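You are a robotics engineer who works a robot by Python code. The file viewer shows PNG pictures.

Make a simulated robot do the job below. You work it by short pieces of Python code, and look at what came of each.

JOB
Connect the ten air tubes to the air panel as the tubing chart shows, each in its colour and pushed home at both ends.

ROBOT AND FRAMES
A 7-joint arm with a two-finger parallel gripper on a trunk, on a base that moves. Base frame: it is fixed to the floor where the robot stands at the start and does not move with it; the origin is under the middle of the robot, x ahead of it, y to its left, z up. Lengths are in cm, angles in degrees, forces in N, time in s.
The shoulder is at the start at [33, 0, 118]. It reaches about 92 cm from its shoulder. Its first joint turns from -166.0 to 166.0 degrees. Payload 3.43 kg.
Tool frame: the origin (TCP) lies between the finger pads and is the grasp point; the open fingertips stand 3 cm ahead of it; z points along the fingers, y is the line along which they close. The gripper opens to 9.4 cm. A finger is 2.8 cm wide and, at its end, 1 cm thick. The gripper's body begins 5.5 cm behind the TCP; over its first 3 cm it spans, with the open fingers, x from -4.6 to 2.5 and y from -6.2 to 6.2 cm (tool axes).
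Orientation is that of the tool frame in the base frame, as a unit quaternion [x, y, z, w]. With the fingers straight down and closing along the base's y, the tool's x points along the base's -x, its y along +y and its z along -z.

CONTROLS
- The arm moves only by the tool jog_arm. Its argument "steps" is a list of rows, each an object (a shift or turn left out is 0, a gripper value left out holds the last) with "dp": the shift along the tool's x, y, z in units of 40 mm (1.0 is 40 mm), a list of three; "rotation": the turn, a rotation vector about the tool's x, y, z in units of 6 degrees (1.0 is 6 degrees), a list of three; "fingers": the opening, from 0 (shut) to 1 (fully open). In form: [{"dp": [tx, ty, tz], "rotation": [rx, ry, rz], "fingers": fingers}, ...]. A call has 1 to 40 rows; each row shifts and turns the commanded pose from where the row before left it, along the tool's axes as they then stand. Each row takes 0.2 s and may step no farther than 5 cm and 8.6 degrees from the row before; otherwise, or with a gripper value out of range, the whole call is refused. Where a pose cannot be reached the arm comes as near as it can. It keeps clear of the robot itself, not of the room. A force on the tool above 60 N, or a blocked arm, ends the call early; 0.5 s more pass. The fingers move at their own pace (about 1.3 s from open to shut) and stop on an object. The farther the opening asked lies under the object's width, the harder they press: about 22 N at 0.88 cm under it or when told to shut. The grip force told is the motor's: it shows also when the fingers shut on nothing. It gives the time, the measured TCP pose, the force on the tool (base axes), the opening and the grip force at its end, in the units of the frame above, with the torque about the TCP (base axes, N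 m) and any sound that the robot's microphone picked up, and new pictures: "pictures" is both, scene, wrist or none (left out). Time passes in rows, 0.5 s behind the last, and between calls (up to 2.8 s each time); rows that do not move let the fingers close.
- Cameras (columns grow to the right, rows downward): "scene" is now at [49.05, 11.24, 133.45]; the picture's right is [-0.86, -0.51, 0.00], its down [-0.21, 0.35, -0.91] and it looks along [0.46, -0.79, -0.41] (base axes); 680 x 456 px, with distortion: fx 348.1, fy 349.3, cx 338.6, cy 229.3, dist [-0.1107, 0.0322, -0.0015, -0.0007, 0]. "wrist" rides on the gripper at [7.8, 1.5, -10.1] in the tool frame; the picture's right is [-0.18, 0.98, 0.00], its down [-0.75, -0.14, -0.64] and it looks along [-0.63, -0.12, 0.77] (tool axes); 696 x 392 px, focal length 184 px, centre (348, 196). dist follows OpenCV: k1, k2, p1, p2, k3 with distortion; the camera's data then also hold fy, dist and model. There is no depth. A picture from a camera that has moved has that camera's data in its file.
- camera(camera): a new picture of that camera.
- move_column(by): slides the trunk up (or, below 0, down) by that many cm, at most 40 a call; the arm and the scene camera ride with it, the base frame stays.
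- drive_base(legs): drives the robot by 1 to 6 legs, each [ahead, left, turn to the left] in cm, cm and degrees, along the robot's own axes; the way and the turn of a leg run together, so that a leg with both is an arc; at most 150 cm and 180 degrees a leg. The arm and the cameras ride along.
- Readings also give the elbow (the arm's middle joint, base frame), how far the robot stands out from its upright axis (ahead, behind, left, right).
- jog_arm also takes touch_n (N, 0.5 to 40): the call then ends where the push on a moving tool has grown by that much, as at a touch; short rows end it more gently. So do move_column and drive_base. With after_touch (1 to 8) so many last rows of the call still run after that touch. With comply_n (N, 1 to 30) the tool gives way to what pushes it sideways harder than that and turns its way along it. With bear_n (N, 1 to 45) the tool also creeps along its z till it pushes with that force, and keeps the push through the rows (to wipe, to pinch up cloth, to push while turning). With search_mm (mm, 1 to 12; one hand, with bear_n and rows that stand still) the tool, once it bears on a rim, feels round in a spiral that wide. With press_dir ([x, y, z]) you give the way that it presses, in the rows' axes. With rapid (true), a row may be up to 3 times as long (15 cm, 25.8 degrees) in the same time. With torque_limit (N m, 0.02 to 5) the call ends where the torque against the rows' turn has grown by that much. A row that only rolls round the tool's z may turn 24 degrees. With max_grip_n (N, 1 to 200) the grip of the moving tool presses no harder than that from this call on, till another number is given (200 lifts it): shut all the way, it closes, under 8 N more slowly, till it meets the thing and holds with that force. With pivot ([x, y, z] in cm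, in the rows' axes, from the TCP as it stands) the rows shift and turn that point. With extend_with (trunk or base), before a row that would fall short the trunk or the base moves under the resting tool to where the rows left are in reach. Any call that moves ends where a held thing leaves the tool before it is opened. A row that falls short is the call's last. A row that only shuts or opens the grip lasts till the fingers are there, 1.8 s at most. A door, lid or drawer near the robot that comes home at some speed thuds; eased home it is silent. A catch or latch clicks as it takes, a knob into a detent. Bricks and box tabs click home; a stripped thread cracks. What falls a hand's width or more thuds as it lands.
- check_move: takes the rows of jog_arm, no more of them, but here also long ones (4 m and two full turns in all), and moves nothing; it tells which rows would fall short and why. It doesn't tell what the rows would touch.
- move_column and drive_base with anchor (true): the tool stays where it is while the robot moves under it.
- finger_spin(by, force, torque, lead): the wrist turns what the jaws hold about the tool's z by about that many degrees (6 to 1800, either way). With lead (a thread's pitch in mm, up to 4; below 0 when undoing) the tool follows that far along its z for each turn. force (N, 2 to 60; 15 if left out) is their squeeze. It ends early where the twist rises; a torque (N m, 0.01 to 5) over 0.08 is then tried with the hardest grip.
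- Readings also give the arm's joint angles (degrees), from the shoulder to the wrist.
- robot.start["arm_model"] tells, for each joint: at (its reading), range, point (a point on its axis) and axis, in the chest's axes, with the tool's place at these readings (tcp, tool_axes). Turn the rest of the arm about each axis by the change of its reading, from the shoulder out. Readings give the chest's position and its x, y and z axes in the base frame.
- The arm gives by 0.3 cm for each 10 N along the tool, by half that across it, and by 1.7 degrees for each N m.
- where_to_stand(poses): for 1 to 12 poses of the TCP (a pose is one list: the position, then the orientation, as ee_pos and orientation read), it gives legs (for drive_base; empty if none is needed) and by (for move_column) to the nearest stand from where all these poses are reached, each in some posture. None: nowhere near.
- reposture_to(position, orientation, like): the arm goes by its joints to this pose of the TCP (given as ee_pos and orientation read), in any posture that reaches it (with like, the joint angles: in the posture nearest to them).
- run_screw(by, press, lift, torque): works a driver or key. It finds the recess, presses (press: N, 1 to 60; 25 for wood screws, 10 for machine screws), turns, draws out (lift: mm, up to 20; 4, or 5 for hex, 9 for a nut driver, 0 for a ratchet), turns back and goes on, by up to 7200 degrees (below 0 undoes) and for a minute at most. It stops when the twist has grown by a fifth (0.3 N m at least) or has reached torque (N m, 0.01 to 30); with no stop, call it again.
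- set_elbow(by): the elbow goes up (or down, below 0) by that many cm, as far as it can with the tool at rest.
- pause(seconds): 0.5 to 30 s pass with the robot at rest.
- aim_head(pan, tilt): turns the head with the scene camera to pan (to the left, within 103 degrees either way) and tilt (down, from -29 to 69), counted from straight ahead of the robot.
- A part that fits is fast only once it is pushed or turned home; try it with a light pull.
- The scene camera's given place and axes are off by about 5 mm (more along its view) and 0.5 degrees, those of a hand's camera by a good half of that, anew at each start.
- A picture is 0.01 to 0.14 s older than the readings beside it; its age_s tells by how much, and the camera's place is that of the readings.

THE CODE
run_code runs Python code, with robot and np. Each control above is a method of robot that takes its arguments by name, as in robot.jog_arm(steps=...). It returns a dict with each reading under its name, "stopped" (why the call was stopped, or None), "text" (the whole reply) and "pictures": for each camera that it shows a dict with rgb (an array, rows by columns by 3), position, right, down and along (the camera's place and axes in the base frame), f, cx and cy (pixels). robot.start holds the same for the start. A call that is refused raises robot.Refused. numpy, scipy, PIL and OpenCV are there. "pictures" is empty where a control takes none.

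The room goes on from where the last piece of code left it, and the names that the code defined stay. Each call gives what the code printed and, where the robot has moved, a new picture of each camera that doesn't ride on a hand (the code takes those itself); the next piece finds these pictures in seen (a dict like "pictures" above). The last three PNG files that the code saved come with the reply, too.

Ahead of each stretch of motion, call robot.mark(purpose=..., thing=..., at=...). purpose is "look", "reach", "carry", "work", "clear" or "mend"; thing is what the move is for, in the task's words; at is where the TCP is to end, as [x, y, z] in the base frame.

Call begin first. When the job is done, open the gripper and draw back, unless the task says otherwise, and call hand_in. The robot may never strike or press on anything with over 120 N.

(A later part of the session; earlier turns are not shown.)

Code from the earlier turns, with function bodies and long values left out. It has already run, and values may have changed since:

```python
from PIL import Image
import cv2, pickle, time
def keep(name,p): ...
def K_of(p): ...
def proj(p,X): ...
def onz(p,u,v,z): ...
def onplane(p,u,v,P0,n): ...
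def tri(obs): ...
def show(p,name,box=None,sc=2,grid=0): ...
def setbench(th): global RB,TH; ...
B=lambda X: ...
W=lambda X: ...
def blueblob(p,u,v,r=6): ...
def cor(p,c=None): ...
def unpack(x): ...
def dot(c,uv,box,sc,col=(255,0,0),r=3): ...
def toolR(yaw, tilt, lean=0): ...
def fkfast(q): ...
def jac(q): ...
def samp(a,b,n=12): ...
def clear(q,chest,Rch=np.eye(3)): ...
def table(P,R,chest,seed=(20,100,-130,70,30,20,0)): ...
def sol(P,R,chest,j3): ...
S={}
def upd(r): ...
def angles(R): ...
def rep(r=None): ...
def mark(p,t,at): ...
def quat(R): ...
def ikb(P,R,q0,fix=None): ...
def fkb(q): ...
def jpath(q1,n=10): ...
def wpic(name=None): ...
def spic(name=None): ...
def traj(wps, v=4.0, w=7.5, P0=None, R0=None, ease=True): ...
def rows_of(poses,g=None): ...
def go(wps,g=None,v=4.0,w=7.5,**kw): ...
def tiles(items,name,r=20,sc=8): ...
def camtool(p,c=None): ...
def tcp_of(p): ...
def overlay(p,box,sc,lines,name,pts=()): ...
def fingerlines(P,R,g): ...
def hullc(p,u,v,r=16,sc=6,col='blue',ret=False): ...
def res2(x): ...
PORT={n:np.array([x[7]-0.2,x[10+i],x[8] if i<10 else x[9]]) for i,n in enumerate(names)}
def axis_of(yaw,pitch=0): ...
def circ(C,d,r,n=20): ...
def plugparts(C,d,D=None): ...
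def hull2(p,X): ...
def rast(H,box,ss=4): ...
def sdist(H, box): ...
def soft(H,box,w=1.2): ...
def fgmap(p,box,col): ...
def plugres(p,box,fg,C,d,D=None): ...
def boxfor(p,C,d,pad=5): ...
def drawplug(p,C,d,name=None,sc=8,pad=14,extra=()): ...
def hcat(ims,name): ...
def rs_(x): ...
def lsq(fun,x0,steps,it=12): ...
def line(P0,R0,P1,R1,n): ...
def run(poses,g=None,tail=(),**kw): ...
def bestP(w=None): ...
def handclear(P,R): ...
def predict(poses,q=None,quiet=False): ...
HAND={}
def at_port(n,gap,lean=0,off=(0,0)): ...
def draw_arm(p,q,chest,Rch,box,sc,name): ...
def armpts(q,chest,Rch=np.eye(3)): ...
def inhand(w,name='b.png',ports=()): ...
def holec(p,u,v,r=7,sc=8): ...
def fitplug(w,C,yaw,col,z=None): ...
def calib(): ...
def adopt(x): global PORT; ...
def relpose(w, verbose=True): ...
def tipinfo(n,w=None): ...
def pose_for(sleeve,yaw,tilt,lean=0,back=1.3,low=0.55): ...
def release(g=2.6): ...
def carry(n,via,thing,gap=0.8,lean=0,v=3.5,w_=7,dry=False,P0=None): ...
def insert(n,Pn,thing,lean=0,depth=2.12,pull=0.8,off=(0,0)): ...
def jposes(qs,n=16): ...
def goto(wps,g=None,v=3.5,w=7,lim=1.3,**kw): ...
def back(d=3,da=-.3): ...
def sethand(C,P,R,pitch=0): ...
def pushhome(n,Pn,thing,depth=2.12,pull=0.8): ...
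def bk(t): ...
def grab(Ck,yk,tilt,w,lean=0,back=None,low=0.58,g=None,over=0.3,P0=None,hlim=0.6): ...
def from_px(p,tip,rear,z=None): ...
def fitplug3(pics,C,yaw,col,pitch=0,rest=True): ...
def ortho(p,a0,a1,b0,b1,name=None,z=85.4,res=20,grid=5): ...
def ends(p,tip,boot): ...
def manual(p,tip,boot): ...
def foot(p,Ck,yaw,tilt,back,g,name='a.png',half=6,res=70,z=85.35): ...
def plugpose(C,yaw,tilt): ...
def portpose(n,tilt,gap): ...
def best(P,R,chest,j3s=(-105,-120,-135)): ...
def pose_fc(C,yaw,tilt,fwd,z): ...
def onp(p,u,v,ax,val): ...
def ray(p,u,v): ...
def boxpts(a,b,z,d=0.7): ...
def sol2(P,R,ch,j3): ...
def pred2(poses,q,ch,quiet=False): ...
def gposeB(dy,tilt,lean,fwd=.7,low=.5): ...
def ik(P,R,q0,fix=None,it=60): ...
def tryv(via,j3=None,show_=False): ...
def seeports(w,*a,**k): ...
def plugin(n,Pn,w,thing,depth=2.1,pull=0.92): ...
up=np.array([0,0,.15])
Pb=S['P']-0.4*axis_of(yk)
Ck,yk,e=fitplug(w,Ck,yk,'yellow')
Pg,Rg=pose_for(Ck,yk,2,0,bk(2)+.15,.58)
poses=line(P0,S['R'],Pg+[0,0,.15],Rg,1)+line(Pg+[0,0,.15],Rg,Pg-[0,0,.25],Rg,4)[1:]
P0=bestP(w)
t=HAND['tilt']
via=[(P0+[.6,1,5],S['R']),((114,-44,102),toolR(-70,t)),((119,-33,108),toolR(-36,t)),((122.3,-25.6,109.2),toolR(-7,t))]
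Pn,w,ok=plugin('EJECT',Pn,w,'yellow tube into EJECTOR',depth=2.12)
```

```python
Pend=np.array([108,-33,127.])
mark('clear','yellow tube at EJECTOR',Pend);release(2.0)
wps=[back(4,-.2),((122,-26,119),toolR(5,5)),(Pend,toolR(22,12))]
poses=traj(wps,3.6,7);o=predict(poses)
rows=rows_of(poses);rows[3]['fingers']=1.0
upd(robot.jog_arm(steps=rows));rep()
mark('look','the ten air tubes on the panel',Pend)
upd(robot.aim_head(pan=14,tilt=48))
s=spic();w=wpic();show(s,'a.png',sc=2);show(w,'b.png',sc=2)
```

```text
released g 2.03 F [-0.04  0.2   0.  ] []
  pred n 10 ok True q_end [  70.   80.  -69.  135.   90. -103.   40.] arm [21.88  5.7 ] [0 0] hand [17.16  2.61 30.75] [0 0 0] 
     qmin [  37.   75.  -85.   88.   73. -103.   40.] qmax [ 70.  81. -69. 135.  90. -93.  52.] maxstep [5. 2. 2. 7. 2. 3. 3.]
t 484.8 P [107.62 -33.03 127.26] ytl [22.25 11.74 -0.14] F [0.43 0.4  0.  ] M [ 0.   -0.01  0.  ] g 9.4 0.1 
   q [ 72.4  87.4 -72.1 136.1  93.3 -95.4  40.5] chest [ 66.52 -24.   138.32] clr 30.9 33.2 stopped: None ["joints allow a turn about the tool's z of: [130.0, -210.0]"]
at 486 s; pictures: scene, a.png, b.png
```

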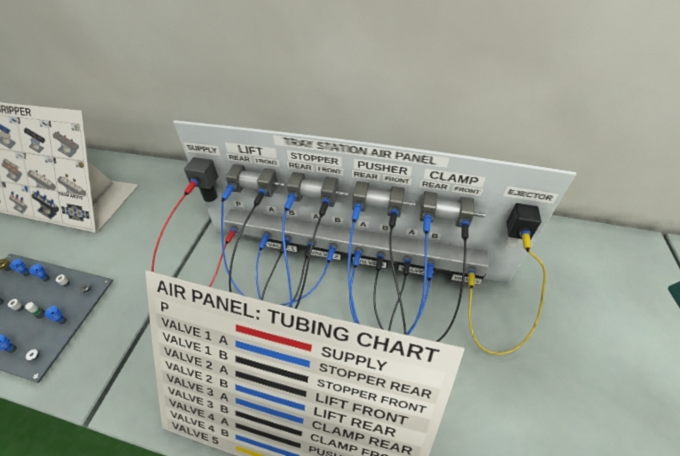

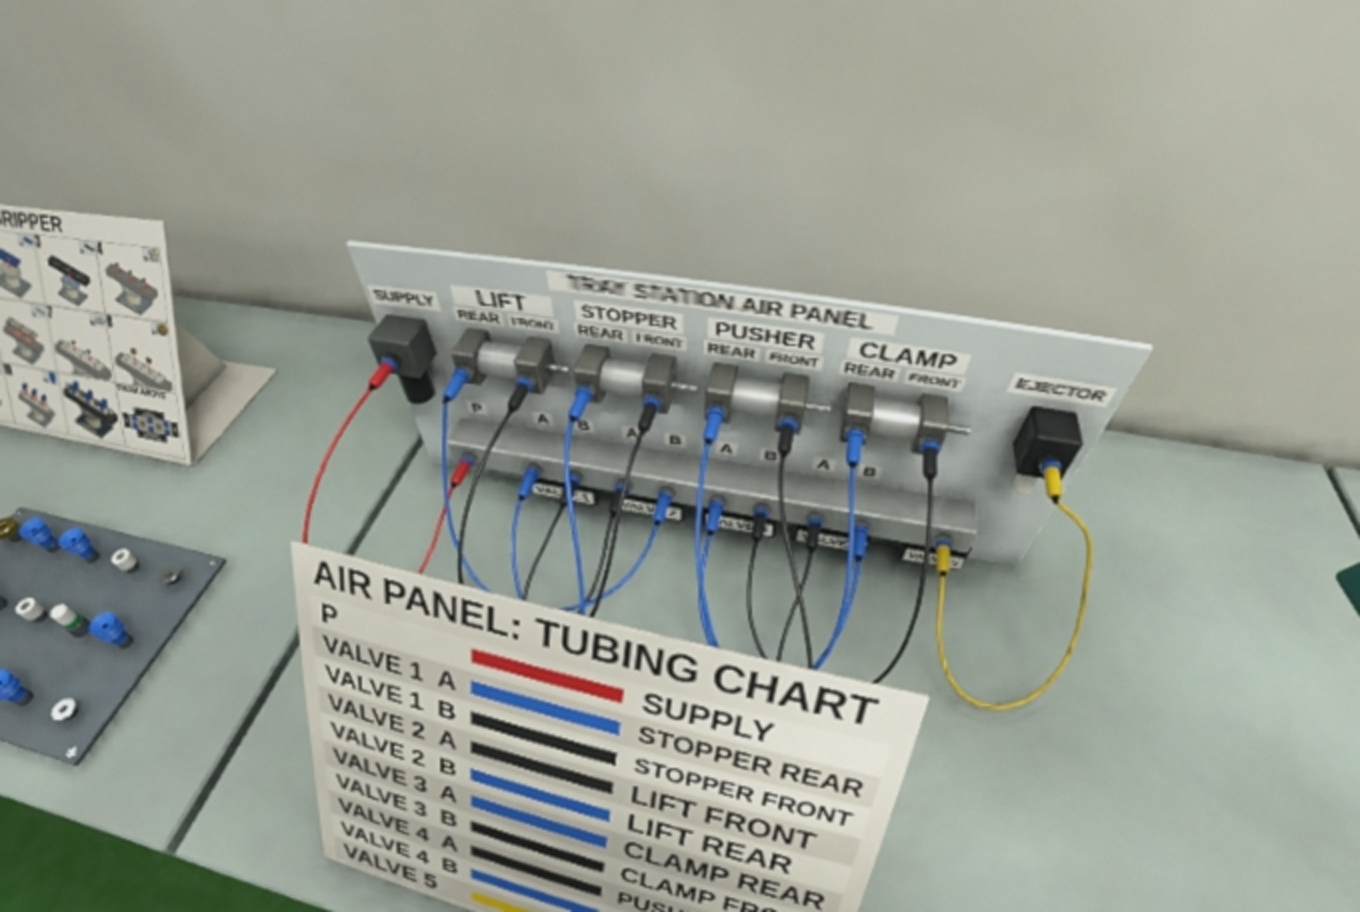

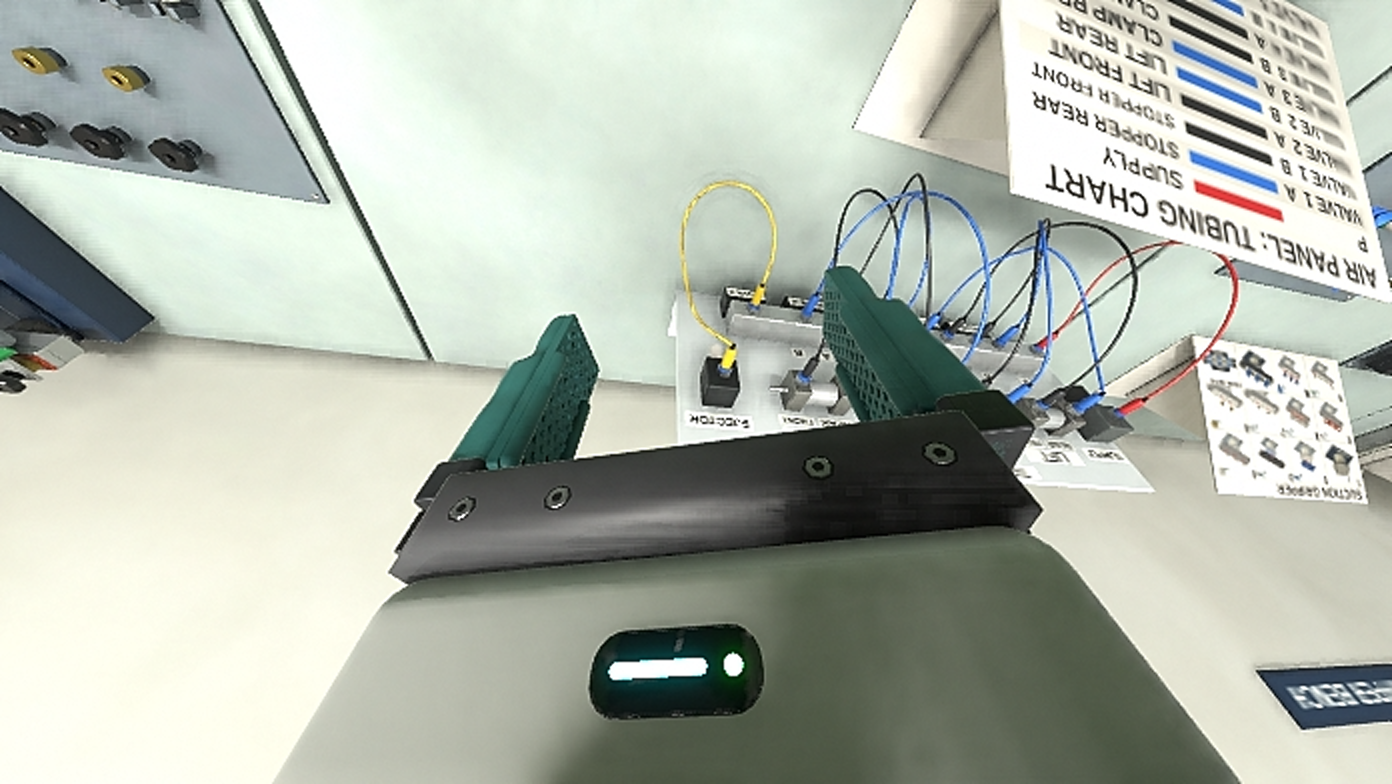

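```python
cs=cor(s);box=(175,165,545,300);sc=4
c=show(s,'a.png',box,sc)
c2=c.copy()
for n in PORT:
    X=plugparts(PORT[n]+[-1.315,0,0],np.array([1.,0,0]))[0]
    H=hull2(cs,X);cv2.polylines(c2,[np.round((H-np.array(box[:2])+.5)*sc).astype(np.int32)],True,(255,120,0),1,cv2.LINE_AA)
Image.fromarray(np.vstack([c,c2])).save('a.png')
print('chart corners',B(onz(cs,146,271,111.5)),B(onz(cs,464,348,111.5)))
```

```text
chart corners [105.73  29.21 111.5 ] [104.4  -12.56 111.5 ]
at 486 s; pictures: a.png
```

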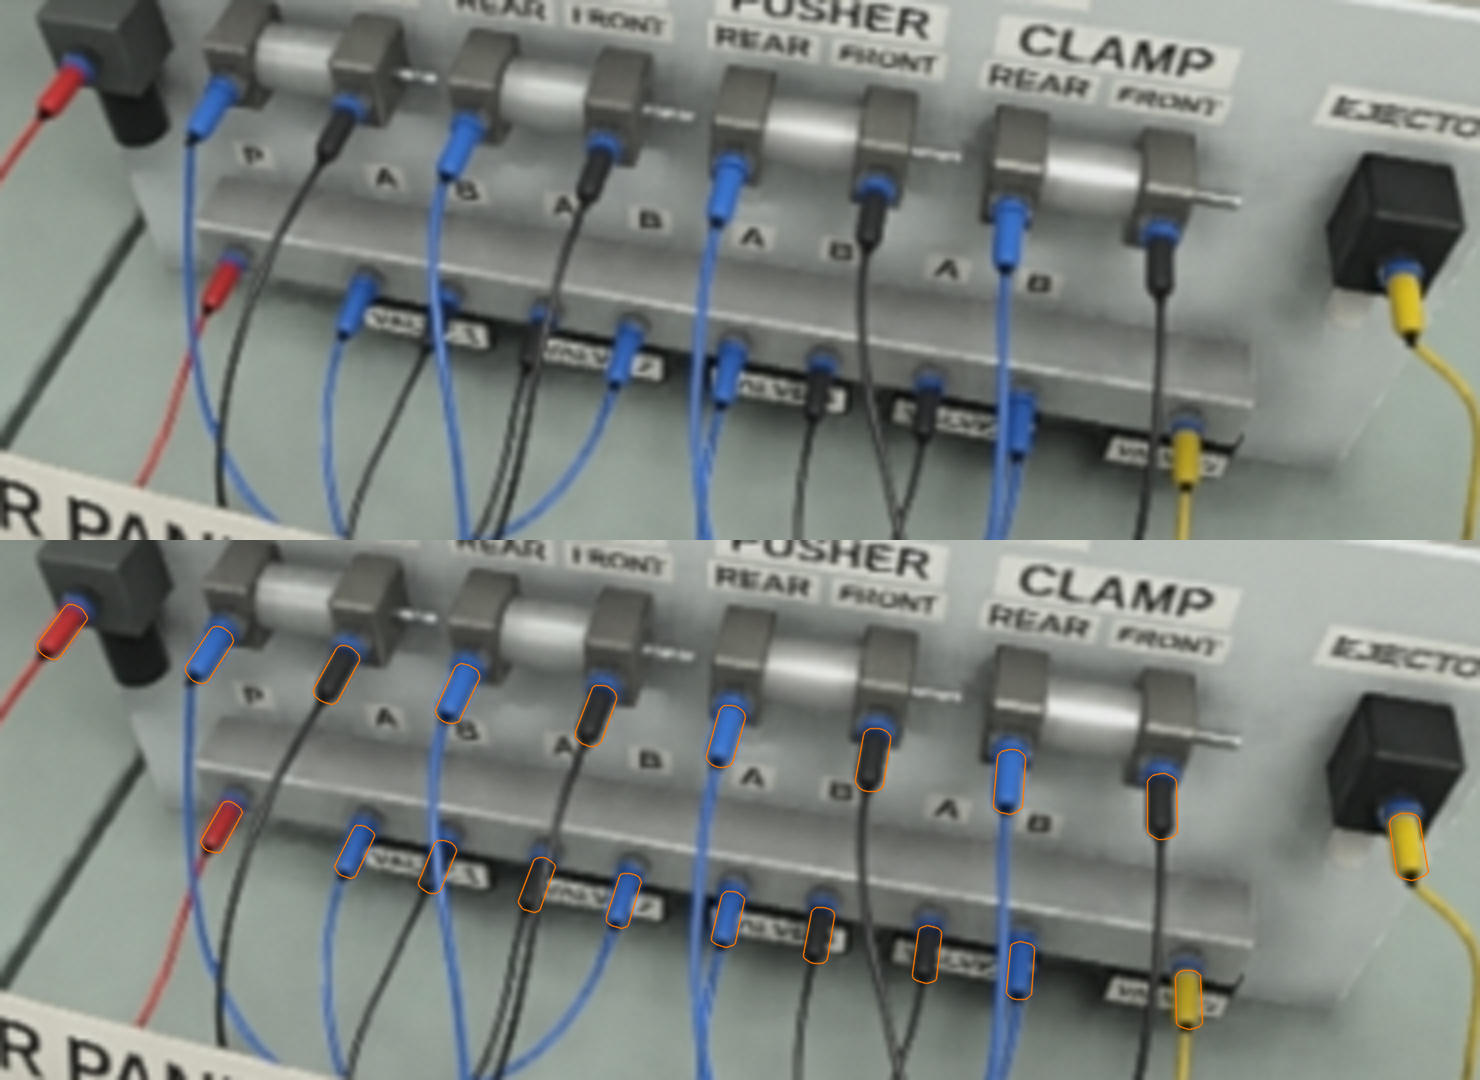

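Request:
hand_in()

```text
Handed in.
```

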